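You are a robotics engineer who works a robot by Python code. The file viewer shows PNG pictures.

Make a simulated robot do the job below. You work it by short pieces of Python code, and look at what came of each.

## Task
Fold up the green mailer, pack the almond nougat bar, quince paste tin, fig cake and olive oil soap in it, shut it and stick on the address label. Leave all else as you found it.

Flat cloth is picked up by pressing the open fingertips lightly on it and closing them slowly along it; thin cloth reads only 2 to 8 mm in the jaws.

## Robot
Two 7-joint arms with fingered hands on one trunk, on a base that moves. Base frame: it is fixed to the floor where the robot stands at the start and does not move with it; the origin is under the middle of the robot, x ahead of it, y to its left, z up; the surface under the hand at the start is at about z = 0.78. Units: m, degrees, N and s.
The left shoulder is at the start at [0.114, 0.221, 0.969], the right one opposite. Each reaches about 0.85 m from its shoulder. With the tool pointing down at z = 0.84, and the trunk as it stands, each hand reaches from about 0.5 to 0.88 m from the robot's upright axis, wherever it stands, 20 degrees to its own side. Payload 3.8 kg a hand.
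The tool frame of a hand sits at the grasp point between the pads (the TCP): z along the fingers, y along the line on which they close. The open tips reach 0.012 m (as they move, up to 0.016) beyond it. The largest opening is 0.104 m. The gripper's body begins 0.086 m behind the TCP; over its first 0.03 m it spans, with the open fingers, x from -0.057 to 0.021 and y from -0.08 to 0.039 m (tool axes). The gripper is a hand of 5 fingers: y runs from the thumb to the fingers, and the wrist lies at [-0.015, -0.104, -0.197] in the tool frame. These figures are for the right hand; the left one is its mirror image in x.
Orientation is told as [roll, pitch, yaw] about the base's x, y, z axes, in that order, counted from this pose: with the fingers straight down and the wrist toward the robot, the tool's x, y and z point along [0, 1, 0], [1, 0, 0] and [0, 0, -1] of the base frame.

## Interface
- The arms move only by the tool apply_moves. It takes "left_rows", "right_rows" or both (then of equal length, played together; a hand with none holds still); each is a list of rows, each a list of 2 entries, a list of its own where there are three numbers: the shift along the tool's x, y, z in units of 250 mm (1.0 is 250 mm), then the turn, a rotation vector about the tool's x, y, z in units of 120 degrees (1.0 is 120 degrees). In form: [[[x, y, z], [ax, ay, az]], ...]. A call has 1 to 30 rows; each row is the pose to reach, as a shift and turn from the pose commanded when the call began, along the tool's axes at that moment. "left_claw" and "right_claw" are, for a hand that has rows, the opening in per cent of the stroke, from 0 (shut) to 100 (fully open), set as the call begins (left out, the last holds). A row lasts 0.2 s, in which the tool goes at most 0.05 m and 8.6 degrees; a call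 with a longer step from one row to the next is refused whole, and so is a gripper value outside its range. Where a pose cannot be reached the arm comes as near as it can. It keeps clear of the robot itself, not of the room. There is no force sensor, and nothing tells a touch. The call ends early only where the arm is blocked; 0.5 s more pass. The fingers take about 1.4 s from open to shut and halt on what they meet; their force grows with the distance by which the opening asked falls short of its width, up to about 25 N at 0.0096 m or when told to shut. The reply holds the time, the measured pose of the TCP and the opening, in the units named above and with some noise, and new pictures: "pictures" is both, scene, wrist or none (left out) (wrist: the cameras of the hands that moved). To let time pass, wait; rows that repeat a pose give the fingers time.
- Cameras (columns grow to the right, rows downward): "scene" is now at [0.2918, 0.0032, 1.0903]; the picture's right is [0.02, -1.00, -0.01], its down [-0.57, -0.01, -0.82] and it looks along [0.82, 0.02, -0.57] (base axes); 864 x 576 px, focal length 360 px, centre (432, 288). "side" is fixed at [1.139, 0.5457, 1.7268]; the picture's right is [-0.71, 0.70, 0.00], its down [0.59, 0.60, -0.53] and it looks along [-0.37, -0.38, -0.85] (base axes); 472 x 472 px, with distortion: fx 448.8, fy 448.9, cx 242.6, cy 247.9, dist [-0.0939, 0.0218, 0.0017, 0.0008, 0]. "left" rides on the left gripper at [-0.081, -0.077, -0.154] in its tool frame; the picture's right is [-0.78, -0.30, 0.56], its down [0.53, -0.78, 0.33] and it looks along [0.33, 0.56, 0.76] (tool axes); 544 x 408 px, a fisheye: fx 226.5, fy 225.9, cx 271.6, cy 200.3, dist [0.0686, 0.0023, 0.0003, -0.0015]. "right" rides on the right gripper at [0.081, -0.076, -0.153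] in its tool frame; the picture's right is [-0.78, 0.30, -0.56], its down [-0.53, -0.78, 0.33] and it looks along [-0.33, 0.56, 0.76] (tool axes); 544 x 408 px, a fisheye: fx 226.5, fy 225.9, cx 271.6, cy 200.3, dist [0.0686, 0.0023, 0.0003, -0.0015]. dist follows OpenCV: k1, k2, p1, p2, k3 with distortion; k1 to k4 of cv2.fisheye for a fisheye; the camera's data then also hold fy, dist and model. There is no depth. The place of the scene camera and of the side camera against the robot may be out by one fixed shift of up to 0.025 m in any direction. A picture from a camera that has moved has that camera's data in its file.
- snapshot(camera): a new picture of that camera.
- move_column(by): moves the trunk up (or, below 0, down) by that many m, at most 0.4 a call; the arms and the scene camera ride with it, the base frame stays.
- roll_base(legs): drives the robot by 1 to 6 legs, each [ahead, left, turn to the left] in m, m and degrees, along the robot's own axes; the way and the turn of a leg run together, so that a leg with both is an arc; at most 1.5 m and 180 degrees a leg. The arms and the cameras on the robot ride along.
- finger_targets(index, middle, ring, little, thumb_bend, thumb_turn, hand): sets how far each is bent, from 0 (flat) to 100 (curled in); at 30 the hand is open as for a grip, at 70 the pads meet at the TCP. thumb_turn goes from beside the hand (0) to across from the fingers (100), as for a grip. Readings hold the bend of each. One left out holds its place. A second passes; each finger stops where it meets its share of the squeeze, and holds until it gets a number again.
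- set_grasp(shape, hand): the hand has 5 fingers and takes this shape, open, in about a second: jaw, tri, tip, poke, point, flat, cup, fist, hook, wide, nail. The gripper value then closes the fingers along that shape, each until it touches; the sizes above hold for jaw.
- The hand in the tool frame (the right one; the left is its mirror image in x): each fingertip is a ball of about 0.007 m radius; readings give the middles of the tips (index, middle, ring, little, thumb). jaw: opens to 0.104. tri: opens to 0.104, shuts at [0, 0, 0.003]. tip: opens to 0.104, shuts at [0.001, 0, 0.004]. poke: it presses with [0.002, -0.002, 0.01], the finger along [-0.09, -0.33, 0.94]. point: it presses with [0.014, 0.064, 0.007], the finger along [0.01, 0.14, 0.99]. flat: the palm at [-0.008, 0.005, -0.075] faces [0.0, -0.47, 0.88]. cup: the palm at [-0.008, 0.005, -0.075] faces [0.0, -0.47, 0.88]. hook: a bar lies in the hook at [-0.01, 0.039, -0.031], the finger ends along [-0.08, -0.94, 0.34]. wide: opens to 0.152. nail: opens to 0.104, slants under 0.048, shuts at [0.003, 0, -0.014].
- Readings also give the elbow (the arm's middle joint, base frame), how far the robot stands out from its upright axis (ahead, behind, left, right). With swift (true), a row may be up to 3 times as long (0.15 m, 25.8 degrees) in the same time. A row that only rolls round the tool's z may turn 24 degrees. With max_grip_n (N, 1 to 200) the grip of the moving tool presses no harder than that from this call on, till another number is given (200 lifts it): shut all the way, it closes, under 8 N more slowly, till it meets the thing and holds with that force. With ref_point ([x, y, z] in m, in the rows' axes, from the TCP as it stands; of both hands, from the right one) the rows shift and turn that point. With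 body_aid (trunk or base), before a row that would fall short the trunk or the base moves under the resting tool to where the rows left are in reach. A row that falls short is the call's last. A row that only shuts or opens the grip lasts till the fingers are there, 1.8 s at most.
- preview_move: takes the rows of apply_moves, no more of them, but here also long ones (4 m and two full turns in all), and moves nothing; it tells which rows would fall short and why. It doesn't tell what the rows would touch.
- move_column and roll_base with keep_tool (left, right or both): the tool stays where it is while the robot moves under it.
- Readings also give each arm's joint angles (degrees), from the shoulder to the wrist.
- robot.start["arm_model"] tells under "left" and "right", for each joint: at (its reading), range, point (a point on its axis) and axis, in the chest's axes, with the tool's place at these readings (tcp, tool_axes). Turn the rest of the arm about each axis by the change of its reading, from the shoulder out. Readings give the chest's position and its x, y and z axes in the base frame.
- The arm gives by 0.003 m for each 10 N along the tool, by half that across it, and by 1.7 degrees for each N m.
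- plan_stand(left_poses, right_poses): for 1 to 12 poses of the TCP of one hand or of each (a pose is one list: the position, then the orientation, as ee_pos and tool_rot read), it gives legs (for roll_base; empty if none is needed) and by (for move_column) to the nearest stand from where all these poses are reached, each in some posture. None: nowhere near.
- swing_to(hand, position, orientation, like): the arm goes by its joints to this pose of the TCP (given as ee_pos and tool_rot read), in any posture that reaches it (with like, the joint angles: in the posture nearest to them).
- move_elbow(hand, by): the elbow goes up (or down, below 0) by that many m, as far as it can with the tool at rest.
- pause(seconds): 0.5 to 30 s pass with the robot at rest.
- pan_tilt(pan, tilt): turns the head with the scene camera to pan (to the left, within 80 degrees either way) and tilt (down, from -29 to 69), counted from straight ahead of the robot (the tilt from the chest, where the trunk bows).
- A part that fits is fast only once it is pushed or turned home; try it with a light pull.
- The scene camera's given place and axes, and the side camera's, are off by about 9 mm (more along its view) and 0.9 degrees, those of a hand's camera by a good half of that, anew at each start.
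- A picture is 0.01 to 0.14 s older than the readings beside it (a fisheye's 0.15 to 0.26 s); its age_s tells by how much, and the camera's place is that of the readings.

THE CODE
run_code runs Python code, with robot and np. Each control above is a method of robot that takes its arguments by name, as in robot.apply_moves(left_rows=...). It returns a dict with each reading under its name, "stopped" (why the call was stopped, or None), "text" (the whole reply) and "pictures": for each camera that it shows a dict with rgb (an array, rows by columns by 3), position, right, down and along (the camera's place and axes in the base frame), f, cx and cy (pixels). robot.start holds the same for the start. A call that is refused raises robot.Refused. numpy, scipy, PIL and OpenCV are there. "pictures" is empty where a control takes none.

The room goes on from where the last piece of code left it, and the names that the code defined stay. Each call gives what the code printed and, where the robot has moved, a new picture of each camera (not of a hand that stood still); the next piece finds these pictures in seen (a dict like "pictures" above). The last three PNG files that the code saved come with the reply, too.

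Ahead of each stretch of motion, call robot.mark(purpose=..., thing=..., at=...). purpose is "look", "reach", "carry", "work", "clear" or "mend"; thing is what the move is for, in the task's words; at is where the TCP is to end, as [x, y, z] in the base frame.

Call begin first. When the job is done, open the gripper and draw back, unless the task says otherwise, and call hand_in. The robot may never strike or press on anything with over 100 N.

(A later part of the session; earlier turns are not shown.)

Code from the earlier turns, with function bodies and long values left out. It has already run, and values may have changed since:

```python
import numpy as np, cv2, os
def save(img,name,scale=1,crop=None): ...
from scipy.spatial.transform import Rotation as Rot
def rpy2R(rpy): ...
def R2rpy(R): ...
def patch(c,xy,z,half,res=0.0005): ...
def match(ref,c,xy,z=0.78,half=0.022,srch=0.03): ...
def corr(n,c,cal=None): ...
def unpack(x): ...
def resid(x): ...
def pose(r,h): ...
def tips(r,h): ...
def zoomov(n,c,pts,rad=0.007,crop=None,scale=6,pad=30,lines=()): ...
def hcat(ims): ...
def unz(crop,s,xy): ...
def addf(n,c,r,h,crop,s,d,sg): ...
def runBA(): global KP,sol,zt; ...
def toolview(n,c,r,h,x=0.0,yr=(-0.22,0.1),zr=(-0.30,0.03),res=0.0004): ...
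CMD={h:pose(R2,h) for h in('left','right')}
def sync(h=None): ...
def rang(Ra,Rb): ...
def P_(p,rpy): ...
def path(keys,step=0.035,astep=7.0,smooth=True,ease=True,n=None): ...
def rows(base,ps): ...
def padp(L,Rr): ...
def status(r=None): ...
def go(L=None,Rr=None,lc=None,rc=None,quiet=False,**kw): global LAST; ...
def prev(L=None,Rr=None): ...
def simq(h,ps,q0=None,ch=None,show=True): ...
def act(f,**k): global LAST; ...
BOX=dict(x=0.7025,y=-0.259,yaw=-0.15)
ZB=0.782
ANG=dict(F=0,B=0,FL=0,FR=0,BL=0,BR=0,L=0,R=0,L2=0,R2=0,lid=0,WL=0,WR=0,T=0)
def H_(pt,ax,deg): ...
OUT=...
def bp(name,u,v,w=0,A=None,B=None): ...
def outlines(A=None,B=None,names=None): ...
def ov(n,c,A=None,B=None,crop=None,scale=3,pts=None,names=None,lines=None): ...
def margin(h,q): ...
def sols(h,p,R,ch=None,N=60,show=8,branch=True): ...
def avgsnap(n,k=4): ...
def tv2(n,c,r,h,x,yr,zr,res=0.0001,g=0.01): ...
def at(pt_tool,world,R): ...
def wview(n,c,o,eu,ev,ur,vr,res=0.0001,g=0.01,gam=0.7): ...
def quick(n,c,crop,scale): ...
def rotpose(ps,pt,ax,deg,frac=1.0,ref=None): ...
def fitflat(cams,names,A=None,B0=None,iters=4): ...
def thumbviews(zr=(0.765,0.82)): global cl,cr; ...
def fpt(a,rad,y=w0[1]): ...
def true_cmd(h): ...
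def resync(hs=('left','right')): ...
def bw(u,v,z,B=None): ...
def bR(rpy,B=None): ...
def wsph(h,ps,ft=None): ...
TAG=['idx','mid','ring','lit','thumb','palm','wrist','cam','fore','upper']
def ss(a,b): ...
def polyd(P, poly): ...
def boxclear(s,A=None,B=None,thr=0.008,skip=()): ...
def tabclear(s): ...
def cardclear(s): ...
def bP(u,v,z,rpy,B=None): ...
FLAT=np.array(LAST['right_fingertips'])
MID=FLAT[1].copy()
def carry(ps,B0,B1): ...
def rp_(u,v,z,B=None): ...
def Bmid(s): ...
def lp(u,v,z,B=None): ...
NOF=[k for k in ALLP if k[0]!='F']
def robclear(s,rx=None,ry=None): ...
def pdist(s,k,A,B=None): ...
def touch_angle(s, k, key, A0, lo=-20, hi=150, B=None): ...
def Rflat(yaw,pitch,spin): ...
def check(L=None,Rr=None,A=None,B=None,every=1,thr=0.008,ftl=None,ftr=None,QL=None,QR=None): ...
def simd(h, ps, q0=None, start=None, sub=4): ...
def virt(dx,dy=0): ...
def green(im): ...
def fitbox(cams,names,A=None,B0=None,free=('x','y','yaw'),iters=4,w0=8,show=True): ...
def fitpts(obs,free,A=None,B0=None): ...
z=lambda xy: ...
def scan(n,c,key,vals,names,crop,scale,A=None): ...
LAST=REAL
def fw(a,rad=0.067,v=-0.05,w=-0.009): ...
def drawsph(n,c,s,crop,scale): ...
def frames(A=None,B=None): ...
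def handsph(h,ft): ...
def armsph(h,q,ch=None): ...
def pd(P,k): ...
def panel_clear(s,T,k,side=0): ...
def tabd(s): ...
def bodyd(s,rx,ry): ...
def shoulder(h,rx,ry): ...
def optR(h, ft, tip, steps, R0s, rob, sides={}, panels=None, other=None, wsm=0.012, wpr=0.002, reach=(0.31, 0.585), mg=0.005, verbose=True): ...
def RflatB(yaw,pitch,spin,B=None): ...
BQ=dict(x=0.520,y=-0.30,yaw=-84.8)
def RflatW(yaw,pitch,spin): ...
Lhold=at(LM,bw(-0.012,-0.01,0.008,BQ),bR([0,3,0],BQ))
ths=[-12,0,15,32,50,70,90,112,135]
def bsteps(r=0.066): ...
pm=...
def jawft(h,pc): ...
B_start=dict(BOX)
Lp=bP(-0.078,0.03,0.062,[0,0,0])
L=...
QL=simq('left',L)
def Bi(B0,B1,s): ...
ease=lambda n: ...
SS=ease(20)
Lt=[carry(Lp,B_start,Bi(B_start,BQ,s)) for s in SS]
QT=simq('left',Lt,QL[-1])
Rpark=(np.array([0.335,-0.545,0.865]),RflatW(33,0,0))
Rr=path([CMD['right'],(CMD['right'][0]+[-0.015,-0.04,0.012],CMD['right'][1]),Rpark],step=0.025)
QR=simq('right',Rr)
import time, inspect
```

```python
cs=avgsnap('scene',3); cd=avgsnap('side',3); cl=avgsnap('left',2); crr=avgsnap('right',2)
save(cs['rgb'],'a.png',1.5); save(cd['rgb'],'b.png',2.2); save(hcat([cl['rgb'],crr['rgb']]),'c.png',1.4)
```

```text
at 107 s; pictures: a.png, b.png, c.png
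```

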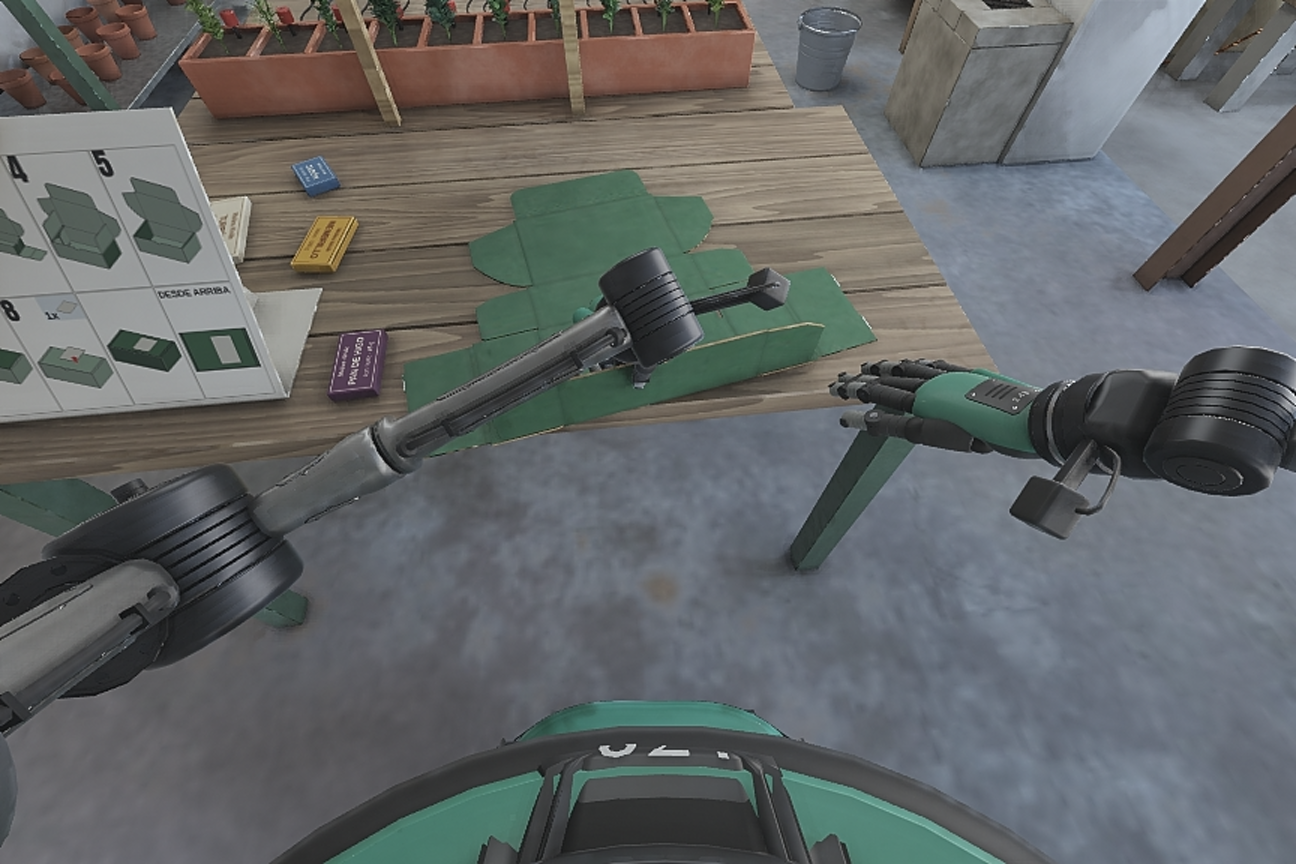

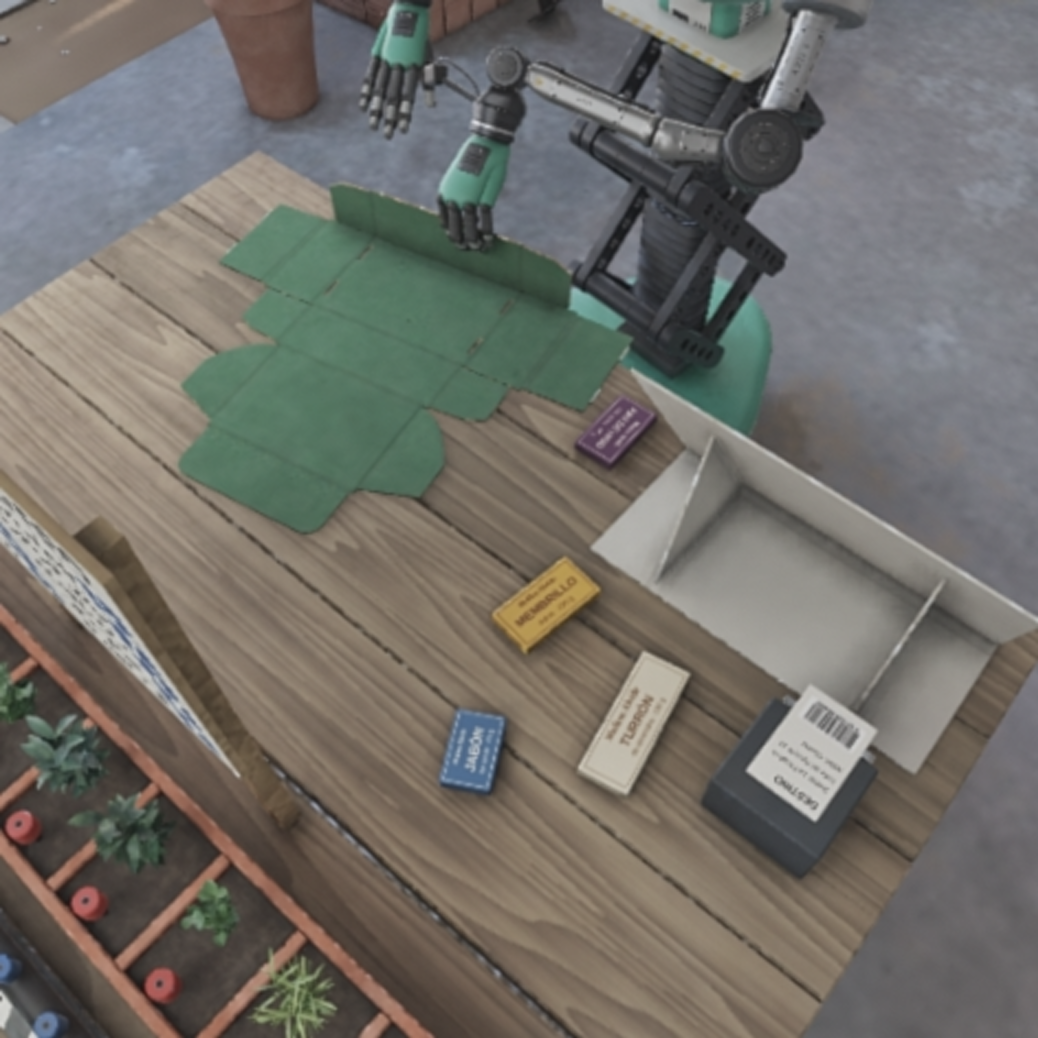

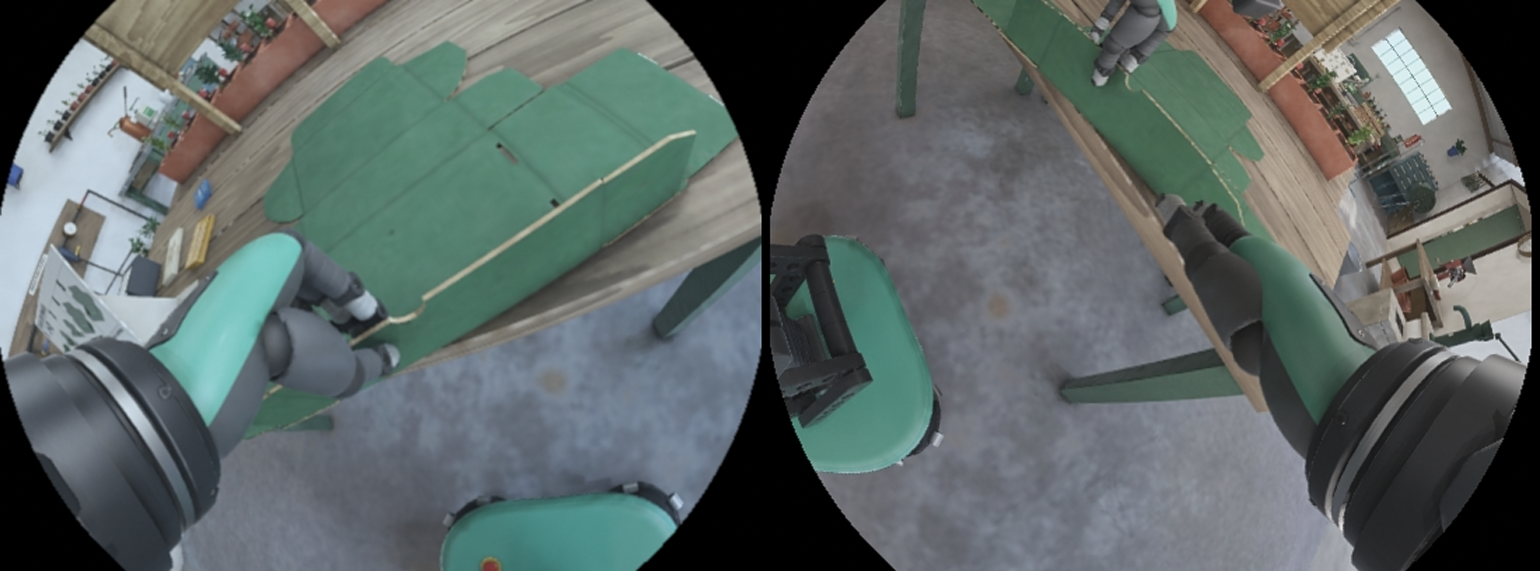

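```python
robot.mark(purpose='carry',thing='green mailer',at=[float(x) for x in Lt[-1][0]])
ok=go(Lt,None)
cs=avgsnap('scene',3); cd=avgsnap('side',3); cl=avgsnap('left',2)
A_,B_=fitbox([('scene',cs),('side',cd),('left',cl)],['lid','T','WL','WR','BL','BR','L2','R2','L','R'],B0=BQ)
save(ov('scene',cs,A_,B_,scale=2),'a.png'); save(ov('side',cd,A_,B_,scale=3),'b.png'); save(cl['rgb'],'c.png',1.6)
```

```text
NOTE ["left joints allow a turn about the tool's z of: [30.0, -190.0]"]
left [ 0.5425 -0.2202  0.8447] [-0.2, -0.2, -84.9] err mm [-0.3 -0.6  0.7] 0.3deg w 0.0002 jaw q [ 61.  27. -58.  64.  89. -69. -62.]
right [ 0.3351 -0.5449  0.8654] [0.0, 0.2, 32.7] err mm [0.1 0.1 0.4] 0.4deg w 0.0962 flat q [  76.   92. -100.  135.   53.  -34.   25.]
t 111.7 stopped None
{'x': 0.5284, 'y': -0.3116, 'yaw': -85.1498} n 194 med 1.66
scene crop (369, 123, 680, 426) scale 2
side crop (67, 44, 291, 217) scale 3
at 112 s; pictures: scene, left, side, a.png, b.png, c.png
```

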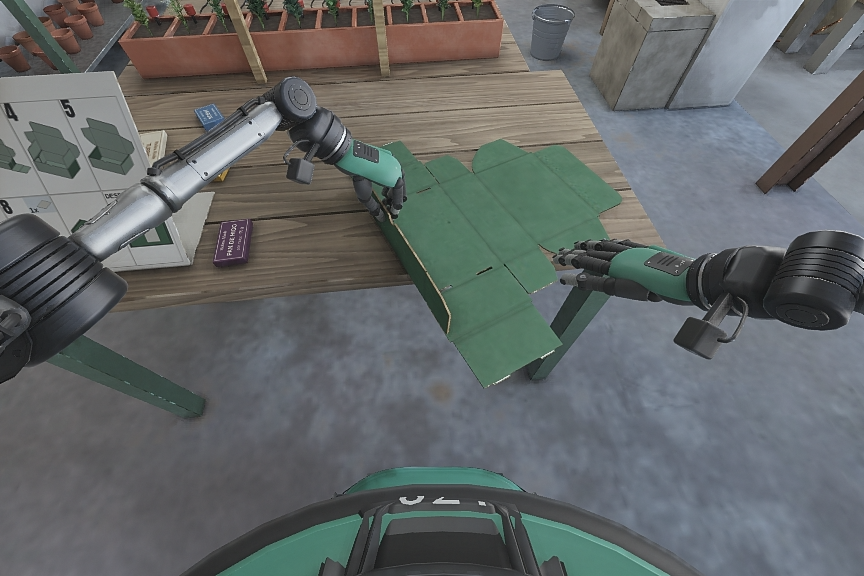

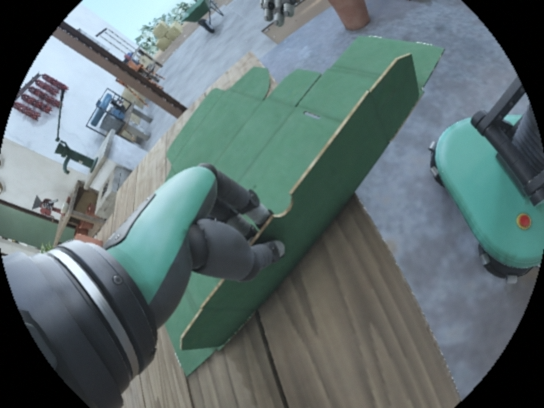

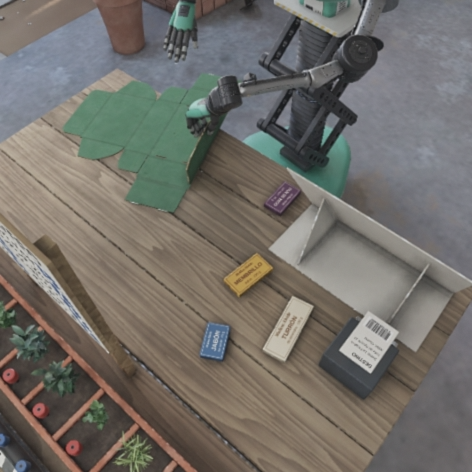

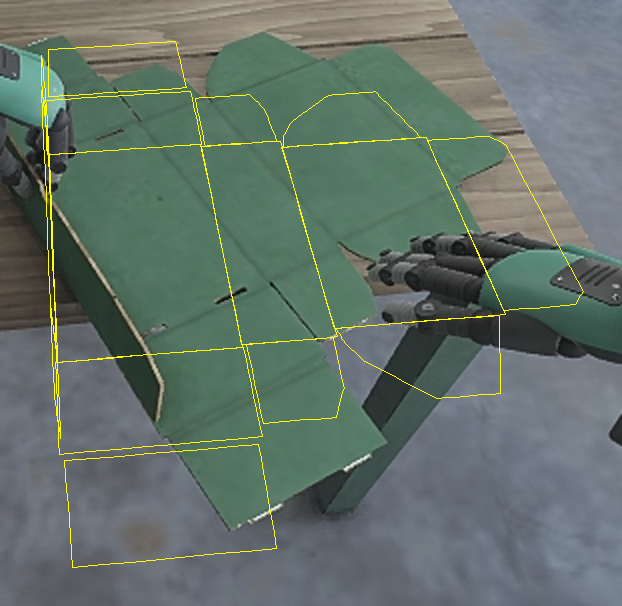

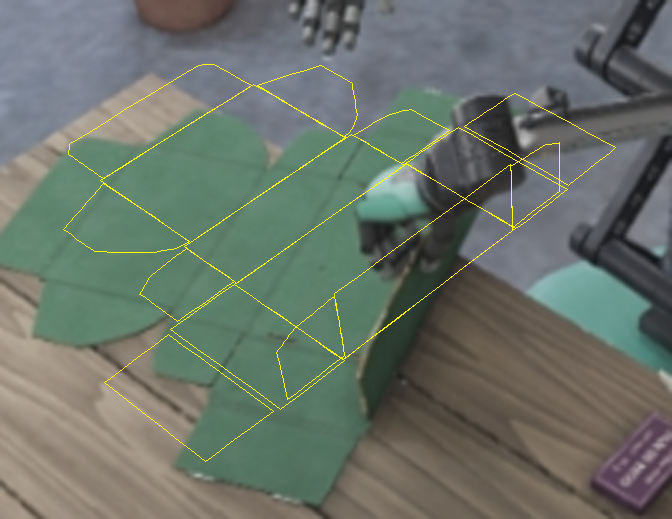

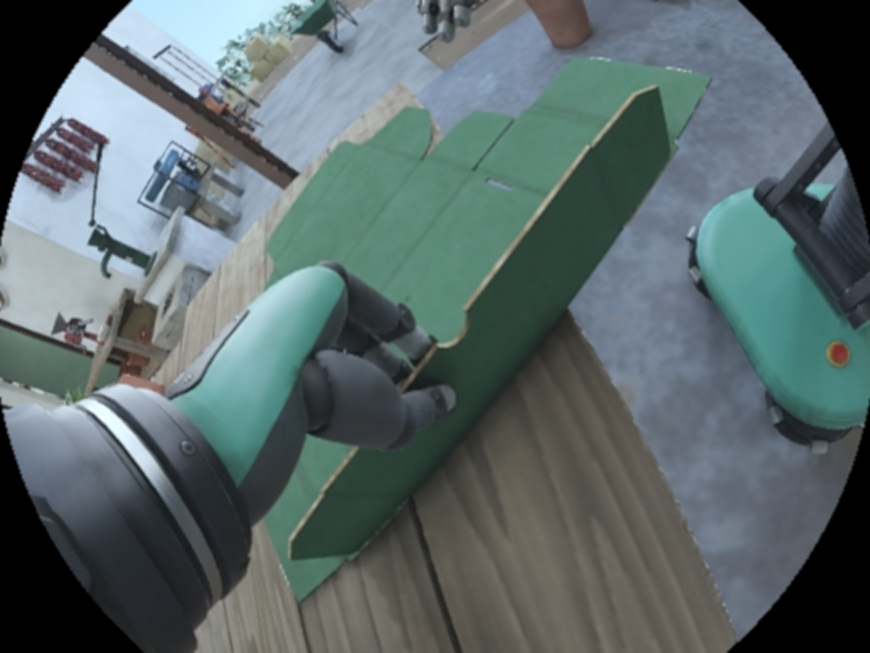

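```python
obs=[('scene',cs,'R2',-0.074,-0.294,(369+231/2,123+529/2)),('scene',cs,'R2',0.074,-0.294,(369+386/2,123+442/2)),
     ('side',cd,'L2',0.074,0.294,(67+176/3,44+467/3)),('side',cd,'L2',-0.074,0.294,(67+323/3,44+504/3))]
A_,B_=fitpts(obs,('x','y','yaw'),None,dict(x=0.53,y=-0.3,yaw=-62))
A_,B_=fitbox([('scene',cs),('side',cd),('left',cl)],['lid','T','WL','WR','BL','BR','L2','R2','L','R'],B0=B_)
save(ov('scene',cs,A_,B_,scale=2),'a.png'); save(ov('side',cd,A_,B_,scale=3),'b.png'); save(ov('left',cl,A_,B_,scale=2),'c.png')
print(tips(LAST,'left'))
```

```text
{'x': 0.5472, 'y': -0.3019, 'yaw': -61.3094} res [-0.5  1.3  0.9 -0.5 -0.9  0.4  0.2  0.9]
{'x': 0.549, 'y': -0.3038, 'yaw': -61.8356} n 524 med 0.37
scene crop (321, 118, 641, 407) scale 2
side crop (41, 52, 261, 232) scale 3
left crop (136, 14, 464, 396) scale 2
[[ 0.5386 -0.2286  0.8408]
 [ 0.5539 -0.22    0.8424]
 [ 0.5688 -0.2153  0.8451]
 [ 0.585  -0.2171  0.8578]
 [ 0.5404 -0.2136  0.8416]]
at 112 s; pictures: a.png, b.png, c.png
```

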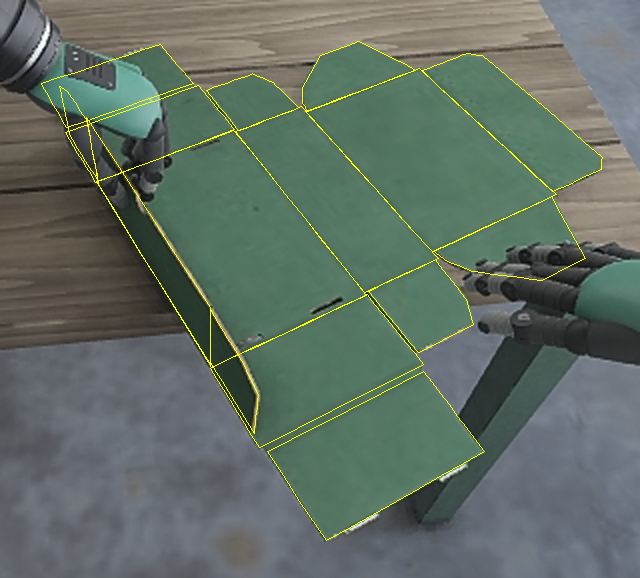

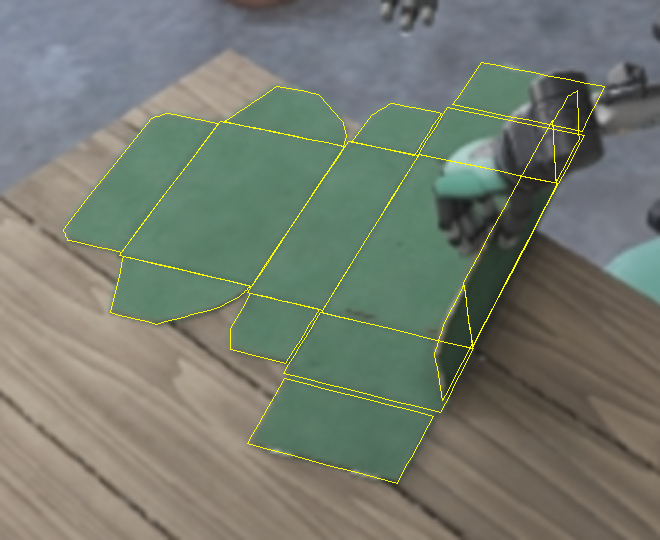

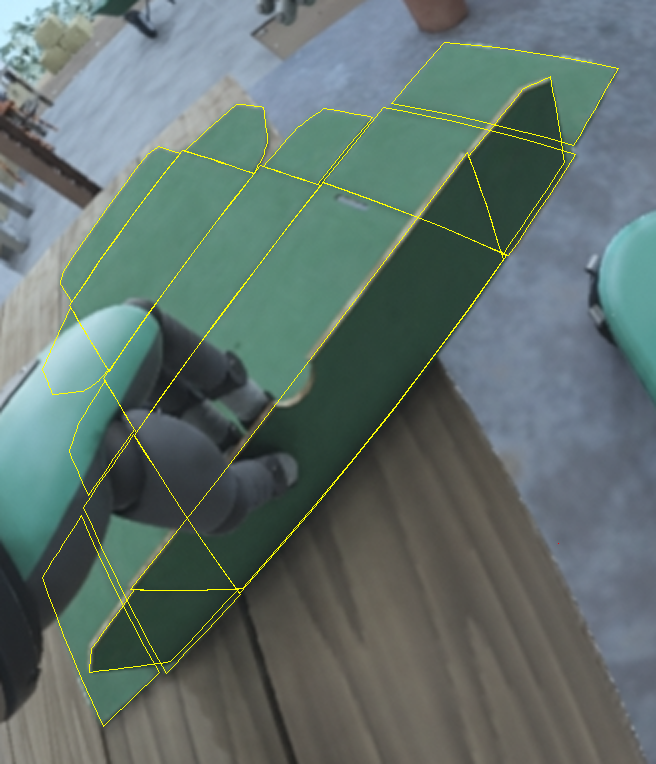

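```python
BOX.update({k:B_[k] for k in('x','y','yaw')})
p0,R0=CMD['left']
tgt=(p0+np.array([0.0,0.0,0]),rpy2R([0,0,-84.8-23]))
Lt2=path([CMD['left'],tgt],astep=6)
print(len(Lt2)); Q=simq('left',Lt2); print(np.round(Q[-1]))
prev(Lt2,None)
check(Lt2,None,B=lambda i:Bi(BOX,BQ,(i+1)/len(Lt2)),thr=0.003)
```

```text
21
left worst 0.0419 5.0 min [  62.   -5.  -78.   19.   78. -113. -164.] max [ 80.  25. -58.  61.  94. -72. -67.] end [  80.   -5.  -78.   19.   78. -113. -164.]
[  80.   -5.  -78.   19.   78. -113. -164.]
left hand would fall short: row 9, 10, 11, 12, 13, 14, 15, 16, 17, 18, 19, 20, 21 (row 9: the arm is stretched; short by 0.001 m and 4.0 degrees; the last pose is in reach with the trunk moved by -0.1 m; with body_aid the robot looks for a place from which the rows are in reach)
left fingertips at the last pose, as now bent (base frame): [[0.536, -0.213, 0.84], [0.539, -0.23, 0.842], [0.539, -0.247, 0.845], [0.532, -0.261, 0.857], [0.55, -0.22, 0.841]]
left worst 0.0419 5.0 min [  62.   -5.  -78.   19.   78. -113. -164.] max [ 80.  25. -58.  61.  94. -72. -67.] end [  80.   -5.  -78.   19.   78. -113. -164.]
right worst 0.0000 0.0 min [  76.   91. -100.  135.   53.  -34.   25.] max [  76.   91. -100.  135.   53.  -34.   25.] end [  76.   91. -100.  135.   53.  -34.   25.]
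0 L['F:thumb- -3']
1 L['F:thumb- -3']
2 L['F:thumb- -4']
3 L['F:thumb- -4']
4 L['F:thumb- -4']
5 L['F:thumb- -4']
6 L['F:thumb- -5']
7 L['F:idx+ -5']
8 L['F:idx+ -6']
9 L['F:idx+ -7']
10 L['F:idx+ -8']
11 L['F:idx+ -8']
12 L['F:idx+ -10']
13 L['F:thumb- -8']
14 L['F:thumb- -9']
15 L['F:thumb- -9']
16 L['F:thumb- -10']
17 L['F:thumb- -10']
18 L['F:thumb+ -10']
19 L['F:thumb+ -10']
20 L['F:thumb+ -9']
at 112 s; pictures: scene, side
```

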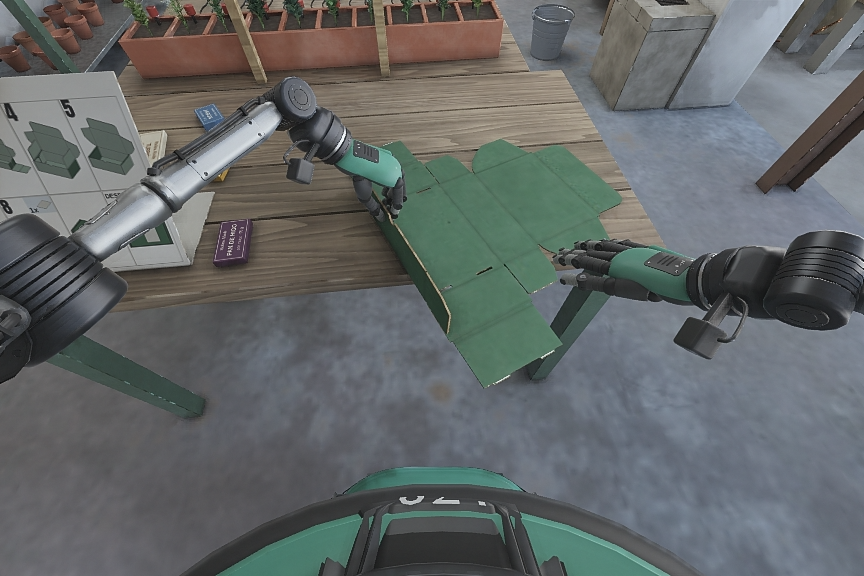

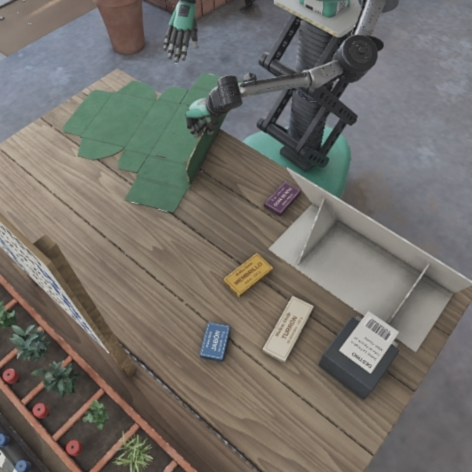

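```python
R0=np.array([[0,1,0],[1,0,0],[0,0,-1.]])
print(R2rpy(CMD['left'][1]))
# list globals used by helper functions, to avoid overwriting them
import types
used=set()
for k,f in list(globals().items()):
    if isinstance(f,types.FunctionType) and f.__globals__ is globals():
        def names(co):
            s=set(co.co_names)
            for c in co.co_consts:
                if isinstance(c,types.CodeType): s|=names(c)
            return s
        used|={n for n in names(f.__code__) if n in globals() and not isinstance(globals()[n],(types.FunctionType,types.ModuleType,type))}
print(sorted(used))
```

```text
[  0.    0.  -84.8]
['ALLP', 'ANG', 'ARM', 'BOX', 'BQ', 'BT', 'B_start', 'CAL', 'CARD', 'CMD', 'CN', 'FL', 'FOBS', 'HF', 'JAW', 'JSH', 'KP', 'LAST', 'LM', 'MCP', 'MID', 'OBS', 'OUT', 'PA', 'R0', 'T', 'TAG', 'WR_', 'ZB', 'ZT', 'c0', 'cl', 'cr', 'pt', 'r_', 'rng', 'robot', 'sol', 'ths', 'v', 'views', 'yw', 'zt']
at 112 s; pictures: none, as the robot has not moved
```

```python
tgt=(CMD['left'][0].copy(),rpy2R([0,0,-84.8-23]))
Lt2=path([CMD['left'],tgt],astep=6)
print(len(Lt2)); Q=simq('left',Lt2); print(np.round(Q[-1]))
prev(Lt2,None)
```

```text
5
left worst 0.0000 0.0 min [ 62.  16. -60.  43.  90. -84. -90.] max [ 68.  25. -58.  61.  94. -72. -67.] end [ 68.  16. -60.  43.  94. -84. -90.]
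[ 68.  16. -60.  43.  94. -84. -90.]
every row is in reach
left fingertips at the last pose, as now bent (base frame): [[0.535, -0.226, 0.84], [0.553, -0.224, 0.842], [0.569, -0.225, 0.845], [0.583, -0.234, 0.857], [0.544, -0.213, 0.841]]
at 112 s; pictures: scene, side
```

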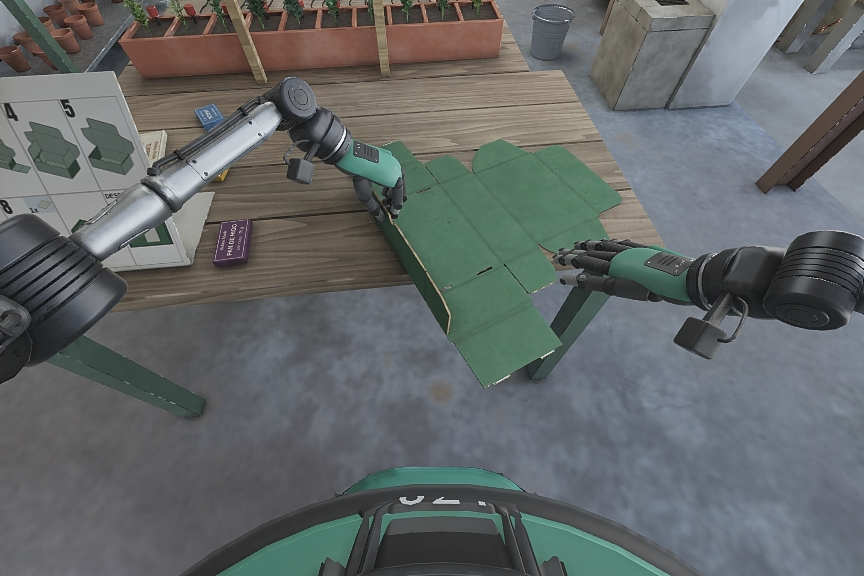

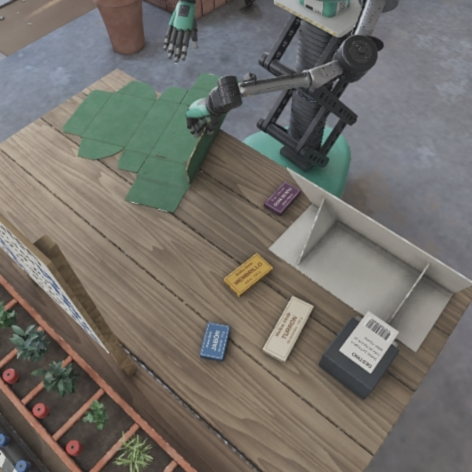

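```python
robot.mark(purpose='carry',thing='green mailer',at=[float(x) for x in Lt2[-1][0]])
ok=go(Lt2,None)
cs=avgsnap('scene',3); cd=avgsnap('side',3); cL=avgsnap('left',2)
A_,B_=fitbox([('scene',cs),('side',cd),('left',cL)],['lid','T','WL','WR','BL','BR','L2','R2','L','R'],B0=BQ)
save(ov('scene',cs,A_,B_,scale=2),'a.png'); save(ov('side',cd,A_,B_,scale=3),'b.png'); save(ov('left',cL,A_,B_,scale=2),'c.png')
```

```text
NOTE ["left joints allow a turn about the tool's z of: [10.0, -220.0]"]
left [ 0.542  -0.2189  0.8432] [-0.1, -0.3, -107.5] err mm [-0.8  0.7 -0.8] 0.4deg w 0.0002 jaw q [ 68.  16. -59.  44.  93. -84. -90.]
right [ 0.3351 -0.5451  0.8654] [0.0, 0.1, 32.7] err mm [ 0.1 -0.1  0.4] 0.3deg w 0.0962 flat q [  76.   92. -100.  135.   53.  -34.   25.]
t 113.0 stopped None
{'x': 0.5243, 'y': -0.3032, 'yaw': -78.6138} n 521 med 0.52
scene crop (354, 123, 670, 431) scale 2
side crop (64, 47, 287, 222) scale 3
left crop (131, 20, 440, 408) scale 2
at 113 s; pictures: scene, left, side, a.png, b.png, c.png
```

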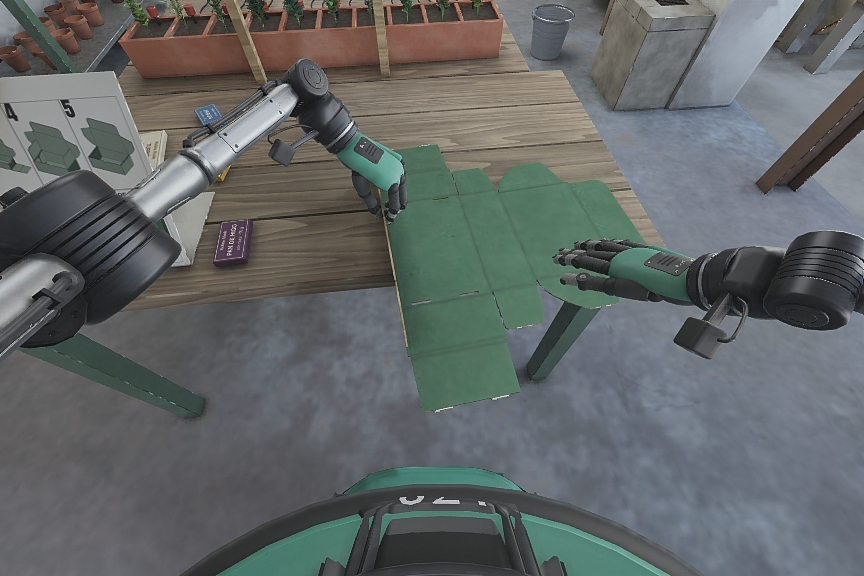

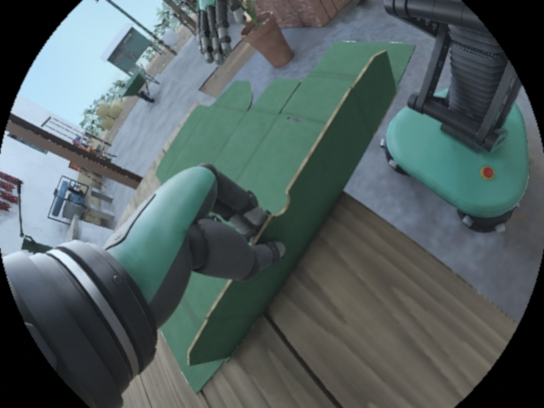

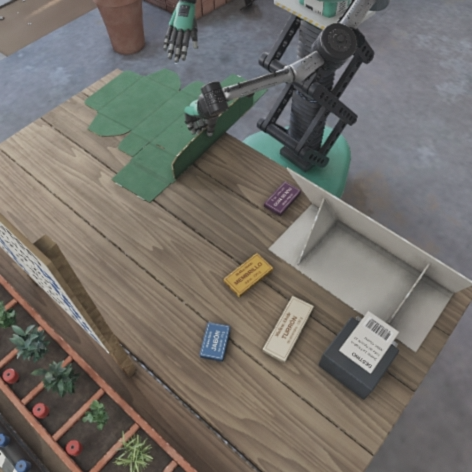

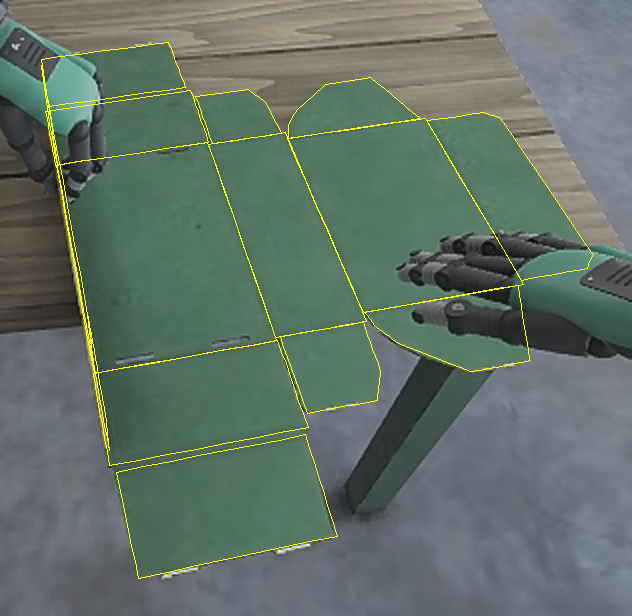

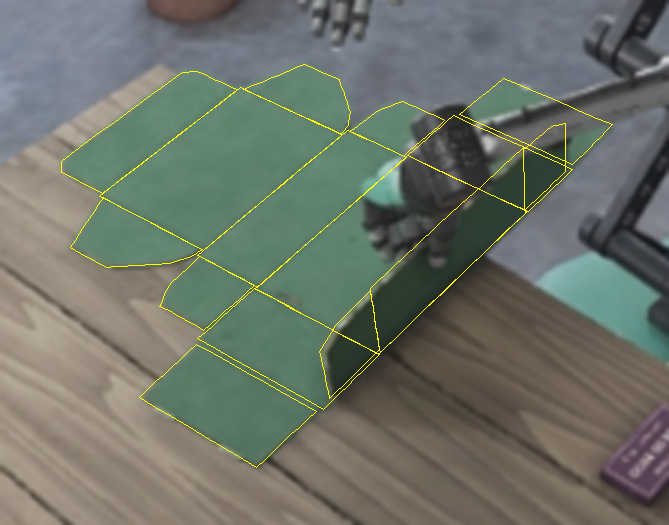

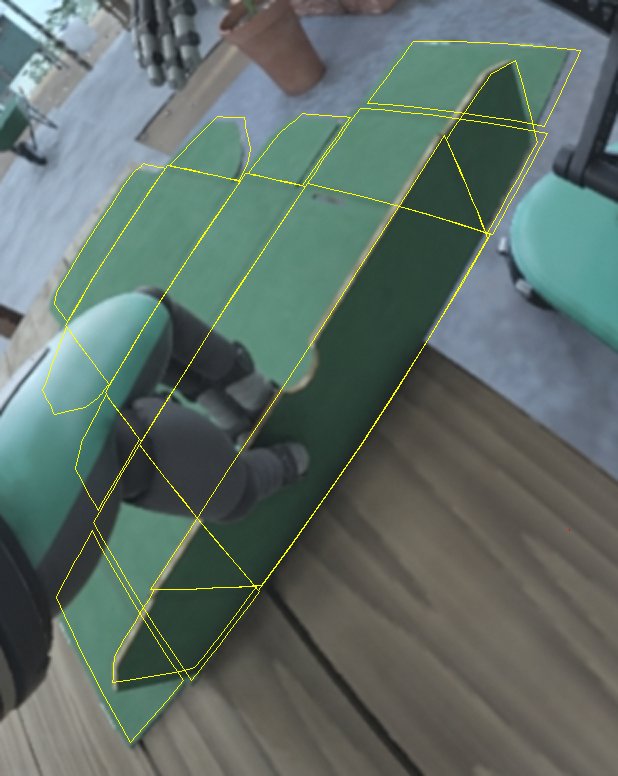

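```python
cs=avgsnap('scene',3); cd=avgsnap('side',3); cL=avgsnap('left',2)
A_,B_=fitbox([('scene',cs),('side',cd),('left',cL)],['lid','T','WL','WR','BL','BR','L2','R2','L','R'],B0=B_)
BOX.update({k:B_[k] for k in('x','y','yaw')})
print(ths); 
for p_ in pm: print(np.round(p_[0],3),np.round(R2rpy(p_[1])))
print(Lhold[0],R2rpy(Lhold[1]))
print(TAG)
for pc in (45,55,65,100):
    ft=jawft('left',pc); print(pc,ft[1],ft[4])
    for u in (-0.03,-0.02,-0.01):
        Lh=at(ft[1],bw(u,-0.02,0.008),bR([0,5,0])); s=wsph('left',Lh,ft); th=(Lh[0]+Lh[1]@ft[4]-bw(0,0,0))@bR([0,0,0])@R0.T
        print('  ',u,np.round(th,4),boxclear(s,{'B':135},None,0.012,skip=('base',)))
```

```text
{'x': 0.5243, 'y': -0.3032, 'yaw': -78.583} n 522 med 0.60
[-12, 0, 15, 32, 50, 70, 90, 112, 135]
[ 0.409 -0.496  0.671] [ -1. -46.  60.]
[ 0.41  -0.5    0.685] [ -1. -45.  61.]
[ 0.409 -0.504  0.705] [ -1. -43.  62.]
[ 0.408 -0.503  0.727] [ -1. -40.  63.]
[ 0.415 -0.495  0.748] [ -2. -37.  64.]
[ 0.422 -0.481  0.765] [ -2. -35.  66.]
[ 0.428 -0.462  0.776] [ -1. -32.  67.]
[ 0.424 -0.438  0.777] [ -1. -30.  67.]
[ 0.421 -0.416  0.766] [ -1. -29.  67.]
[ 0.4931 -0.2317  0.7972] [  0.    3.  -84.8]
['idx', 'mid', 'ring', 'lit', 'thumb', 'palm', 'wrist', 'cam', 'fore', 'upper']
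45 [0.0108 0.0303 0.008 ] [ 0.0001 -0.031   0.0063]
   -0.03 [-0.091  -0.0307  0.015 ] ['F:thumb- -15', 'lid:wrist+ -10', 'T:wrist+ -36']
   -0.02 [-0.081  -0.0307  0.015 ] ['F:thumb+ -10', 'lid:wrist+ -20', 'T:wrist- -35']
   -0.01 [-0.071  -0.0307  0.015 ] ['F:thumb+ -1', 'B:mid+ 4', 'lid:wrist+ -29', 'T:wrist+ -35']
55 [0.0108 0.0355 0.008 ] [ 0.0002 -0.0362  0.0062]
   -0.03 [-0.1012 -0.0306  0.0161] ['F:thumb- -8', 'lid:palm+ -5', 'T:wrist+ -31']
   -0.02 [-0.0912 -0.0306  0.0161] ['F:thumb- -15', 'lid:wrist+ -15', 'T:wrist- -37']
   -0.01 [-0.0812 -0.0306  0.0161] ['F:thumb+ -9', 'B:mid+ 6', 'lid:wrist+ -25', 'T:wrist+ -36']
65 [0.0107 0.0407 0.0077] [ 0.0002 -0.0413  0.0057]
   -0.03 [-0.1115 -0.0305  0.0171] ['F:thumb- -1', 'lid:palm+ -2', 'T:wrist+ -26']
   -0.02 [-0.1015 -0.0305  0.0171] ['F:thumb- -11', 'lid:wrist+ -9', 'T:wrist+ -35']
   -0.01 [-0.0915 -0.0305  0.0171] ['F:thumb+ -13', 'B:mid+ 8', 'lid:wrist+ -19', 'T:wrist- -34']
100 [0.0106 0.0588 0.0041] [ 0.0003 -0.0592  0.0016]
   -0.03 [-0.1473 -0.0303  0.0208] ['F:palm+ 7', 'T:wrist+ -8']
   -0.02 [-0.1373 -0.0303  0.0208] ['F:thumb- 8', 'lid:palm+ 6', 'T:wrist+ -18']
   -0.01 [-0.1273 -0.0303  0.0208] ['F:thumb- -0', 'lid:palm+ -1', 'T:wrist+ -28']
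at 113 s; pictures: none, as the robot has not moved
```

```python
ftL=jawft('left',100)
def LholdP(z,u=-0.03,v=-0.022): return at(ftL[1],bw(u,v,z),bR([0,5,0]))
zc_tip=0.793-ZB-0.004   # tip centre height at contact
print('zc tip',zc_tip)
Lh_touch=LholdP(zc_tip); Lh_press=LholdP(zc_tip-0.010)
print(Lh_touch[0],Lh_press[0],np.round((Lh_touch[0]+ftL@Lh_touch[1].T)[:,2],4))
qL=simq('left',path([CMD['left'],Lh_press]))[-1]
othL=np.vstack([wsph('left',Lh_touch,ftL),armsph('left',qL)])
thB=[-12,0,15,32,50,70,90,112,132]
vB=[-0.092,-0.092,-0.09,-0.085,-0.075,-0.065,-0.06,-0.06,-0.06]
stepsB=[]
for th_,v_ in zip(thB,vB):
    stepsB.append(dict(A={'B':max(th_,0)},pos=bp('B',0.079+0.066,v_,-0.0085,{'B':th_}),touch='B' if th_>=0 else None))
Rz6=Rot.from_euler('z',6,degrees=True).as_matrix()
ROB=tuple(LAST['robot x, y, heading'][:2]); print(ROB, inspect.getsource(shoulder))
t0=time.time()
pmB=optR('right',FLAT,1,stepsB,[Rz6@p_[1] for p_ in pm],ROB,sides={'B':-1,'BR':-1,'lid':-1,'WR':-1},other=othL)
print(time.time()-t0)
```

```text
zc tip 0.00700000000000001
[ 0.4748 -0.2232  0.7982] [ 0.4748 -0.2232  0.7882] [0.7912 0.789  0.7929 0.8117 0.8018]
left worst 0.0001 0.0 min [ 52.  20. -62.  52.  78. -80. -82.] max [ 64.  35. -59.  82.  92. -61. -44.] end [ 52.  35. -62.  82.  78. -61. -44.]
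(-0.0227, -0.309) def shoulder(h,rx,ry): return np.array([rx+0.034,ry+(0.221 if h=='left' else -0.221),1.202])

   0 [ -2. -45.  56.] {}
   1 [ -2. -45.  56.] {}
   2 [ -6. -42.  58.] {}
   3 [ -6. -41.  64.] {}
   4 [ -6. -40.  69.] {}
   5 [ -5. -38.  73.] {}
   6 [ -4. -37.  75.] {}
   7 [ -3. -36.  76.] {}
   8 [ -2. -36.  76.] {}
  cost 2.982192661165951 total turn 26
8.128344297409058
at 113 s; pictures: none, as the robot has not moved
```

```python
print([np.round(s_['pos'],3) for s_ in stepsB[:2]], LAST['right_ee_pos'], tips(LAST,'right'))
k1=at(MID,[0.335,-0.505,0.835],[0,-14,42]); k2=at(MID,[0.315,-0.50,0.775],[-1,-28,50]); k3=at(MID,[0.36,-0.485,0.738],[-2,-40,55])
Rin=path([CMD['right'],k1,k2,k3,pmB[0]],step=0.03,astep=6)
kL1=(CMD['left'][0]+[0,0,0.002],rpy2R([0,0,-104]))
kL2=LholdP(0.035,u=-0.028,v=-0.005)
Lin=[CMD['left']]*2+path([CMD['left'],kL2,LholdP(0.014)],step=0.02,astep=5)+[LholdP(0.005),LholdP(0.0),Lh_press]
print(len(Rin),len(Lin))
check(Lin,Rin,ftl=ftL,ftr=FLAT,thr=0.008)
_=prev(Lin,Rin)
```

```text
[array([ 0.462, -0.46 ,  0.76 ]), array([ 0.463, -0.464,  0.774])] [0.3351, -0.5451, 0.8654] [[ 0.4101 -0.4836  0.8896]
 [ 0.4292 -0.4979  0.881 ]
 [ 0.4348 -0.5203  0.8892]
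 [ 0.4289 -0.55    0.9002]
 [ 0.3614 -0.4803  0.9123]]
15 14
left worst 0.0001 0.0 min [ 52.  16. -63.  43.  78. -84. -90.] max [ 68.  36. -59.  85.  93. -61. -43.] end [ 52.  35. -63.  82.  78. -61. -44.]
right worst 0.0001 0.0 min [  59.   39. -146.   56.   18.  -28.  -13.] max [  94.  104. -103.  138.   68.   68.   29.] end [  60.   39. -137.   56.   68.   68.   10.]
10 L['base:mid+ 6']
11 L['base:mid+ -3', 'F:palm+ 4'] | L tab -0 mid
12 L['base:mid- -8', 'F:palm+ -0'] | L tab -5 mid
13 L['base:idx- -7', 'F:palm+ -3'] | L tab -8 mid
14 L['base:idx- -7', 'F:palm+ -3'] | L tab -8 mid | R tab 5 lit
every row is in reach
left fingertips at the last pose, as now bent (base frame): [[0.471, -0.232, 0.784], [0.484, -0.221, 0.786], [0.5, -0.215, 0.79], [0.517, -0.217, 0.801], [0.472, -0.215, 0.786]]
right fingertips at the last pose, as now bent (base frame): [[0.438, -0.456, 0.756], [0.463, -0.46, 0.757], [0.475, -0.481, 0.758], [0.479, -0.513, 0.752], [0.39, -0.476, 0.744]]
at 113 s; pictures: scene, side
```

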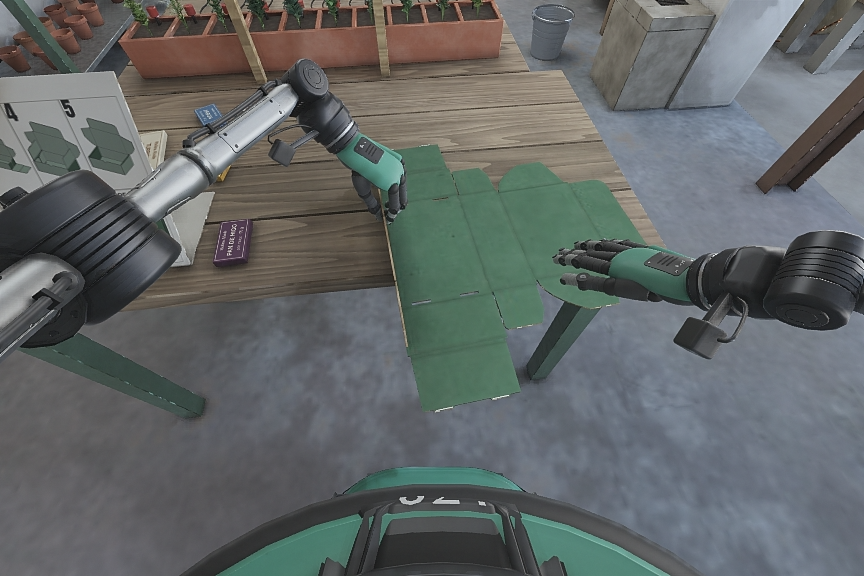

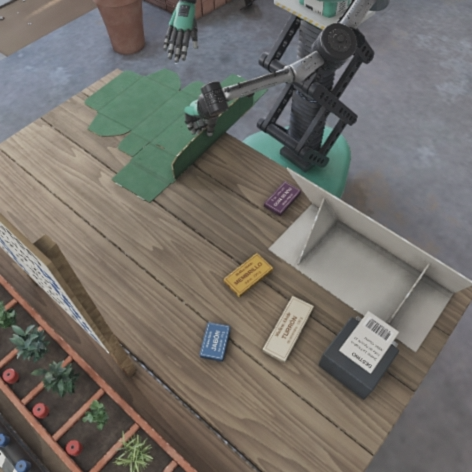

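```python
for i_,d_ in enumerate([0.005,0.005,0.003]): pmB[i_]=(pmB[i_][0]-np.array([d_,0,0]),pmB[i_][1])
Rin=path([CMD['right'],k1,k2,k3,pmB[0]],step=0.03,astep=6)
robot.mark(purpose='reach',thing='green mailer (back wall)',at=[float(x) for x in Rin[-1][0]])
ok=go(Lin,Rin,lc=100)
cs=avgsnap('scene',3); cd=avgsnap('side',3); cL=avgsnap('left',2); cR=avgsnap('right',2)
A_,B_=fitbox([('scene',cs),('side',cd),('left',cL)],['lid','T','WL','WR','BL','BR','L2','R2','L','R'])
save(ov('scene',cs,A_,B_,scale=2),'a.png'); save(ov('left',cL,A_,B_,scale=2),'b.png'); save(ov('right',cR,A_,B_,scale=2),'c.png'); print(tips(LAST,'left'),tips(LAST,'right'))
```

```text
NOTE ["left joints allow a turn about the tool's z of: [80.0, -150.0]", "right joints allow a turn about the tool's z of: [110.0, -210.0]"]
left [ 0.4748 -0.2235  0.7982] [0.5, 2.9, -78.9] err mm [-0.  -0.3 10. ] 2.2deg w 0.0942 jaw q [ 52.  36. -63.  84.  80. -60. -45.]
right [ 0.4151 -0.5025  0.6729] [-1.9, -45.6, 56.3] err mm [-0.1  2.9  1.7] 0.2deg w 0.0962 flat q [  52.   44. -118.   57.   53.   62.   13.]
t 117.5 stopped None
{'x': 0.5252, 'y': -0.3054, 'yaw': -78.4789} n 507 med 0.38
scene crop (355, 123, 670, 429) scale 2
left crop (91, 0, 520, 337) scale 2
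right crop (101, 0, 529, 314) scale 2
[[ 0.4803 -0.2829  0.793 ]
 [ 0.4971 -0.2764  0.7903]
 [ 0.5141 -0.277   0.7959]
 [ 0.5279 -0.2728  0.814 ]
 [ 0.4634 -0.1655  0.8007]] [[ 0.433  -0.4541  0.7585]
 [ 0.4581 -0.457   0.759 ]
 [ 0.4697 -0.4787  0.7599]
 [ 0.4747 -0.5097  0.753 ]
 [ 0.3844 -0.4732  0.7456]]
at 119 s; pictures: scene, right, left, side, a.png, b.png, c.png
```

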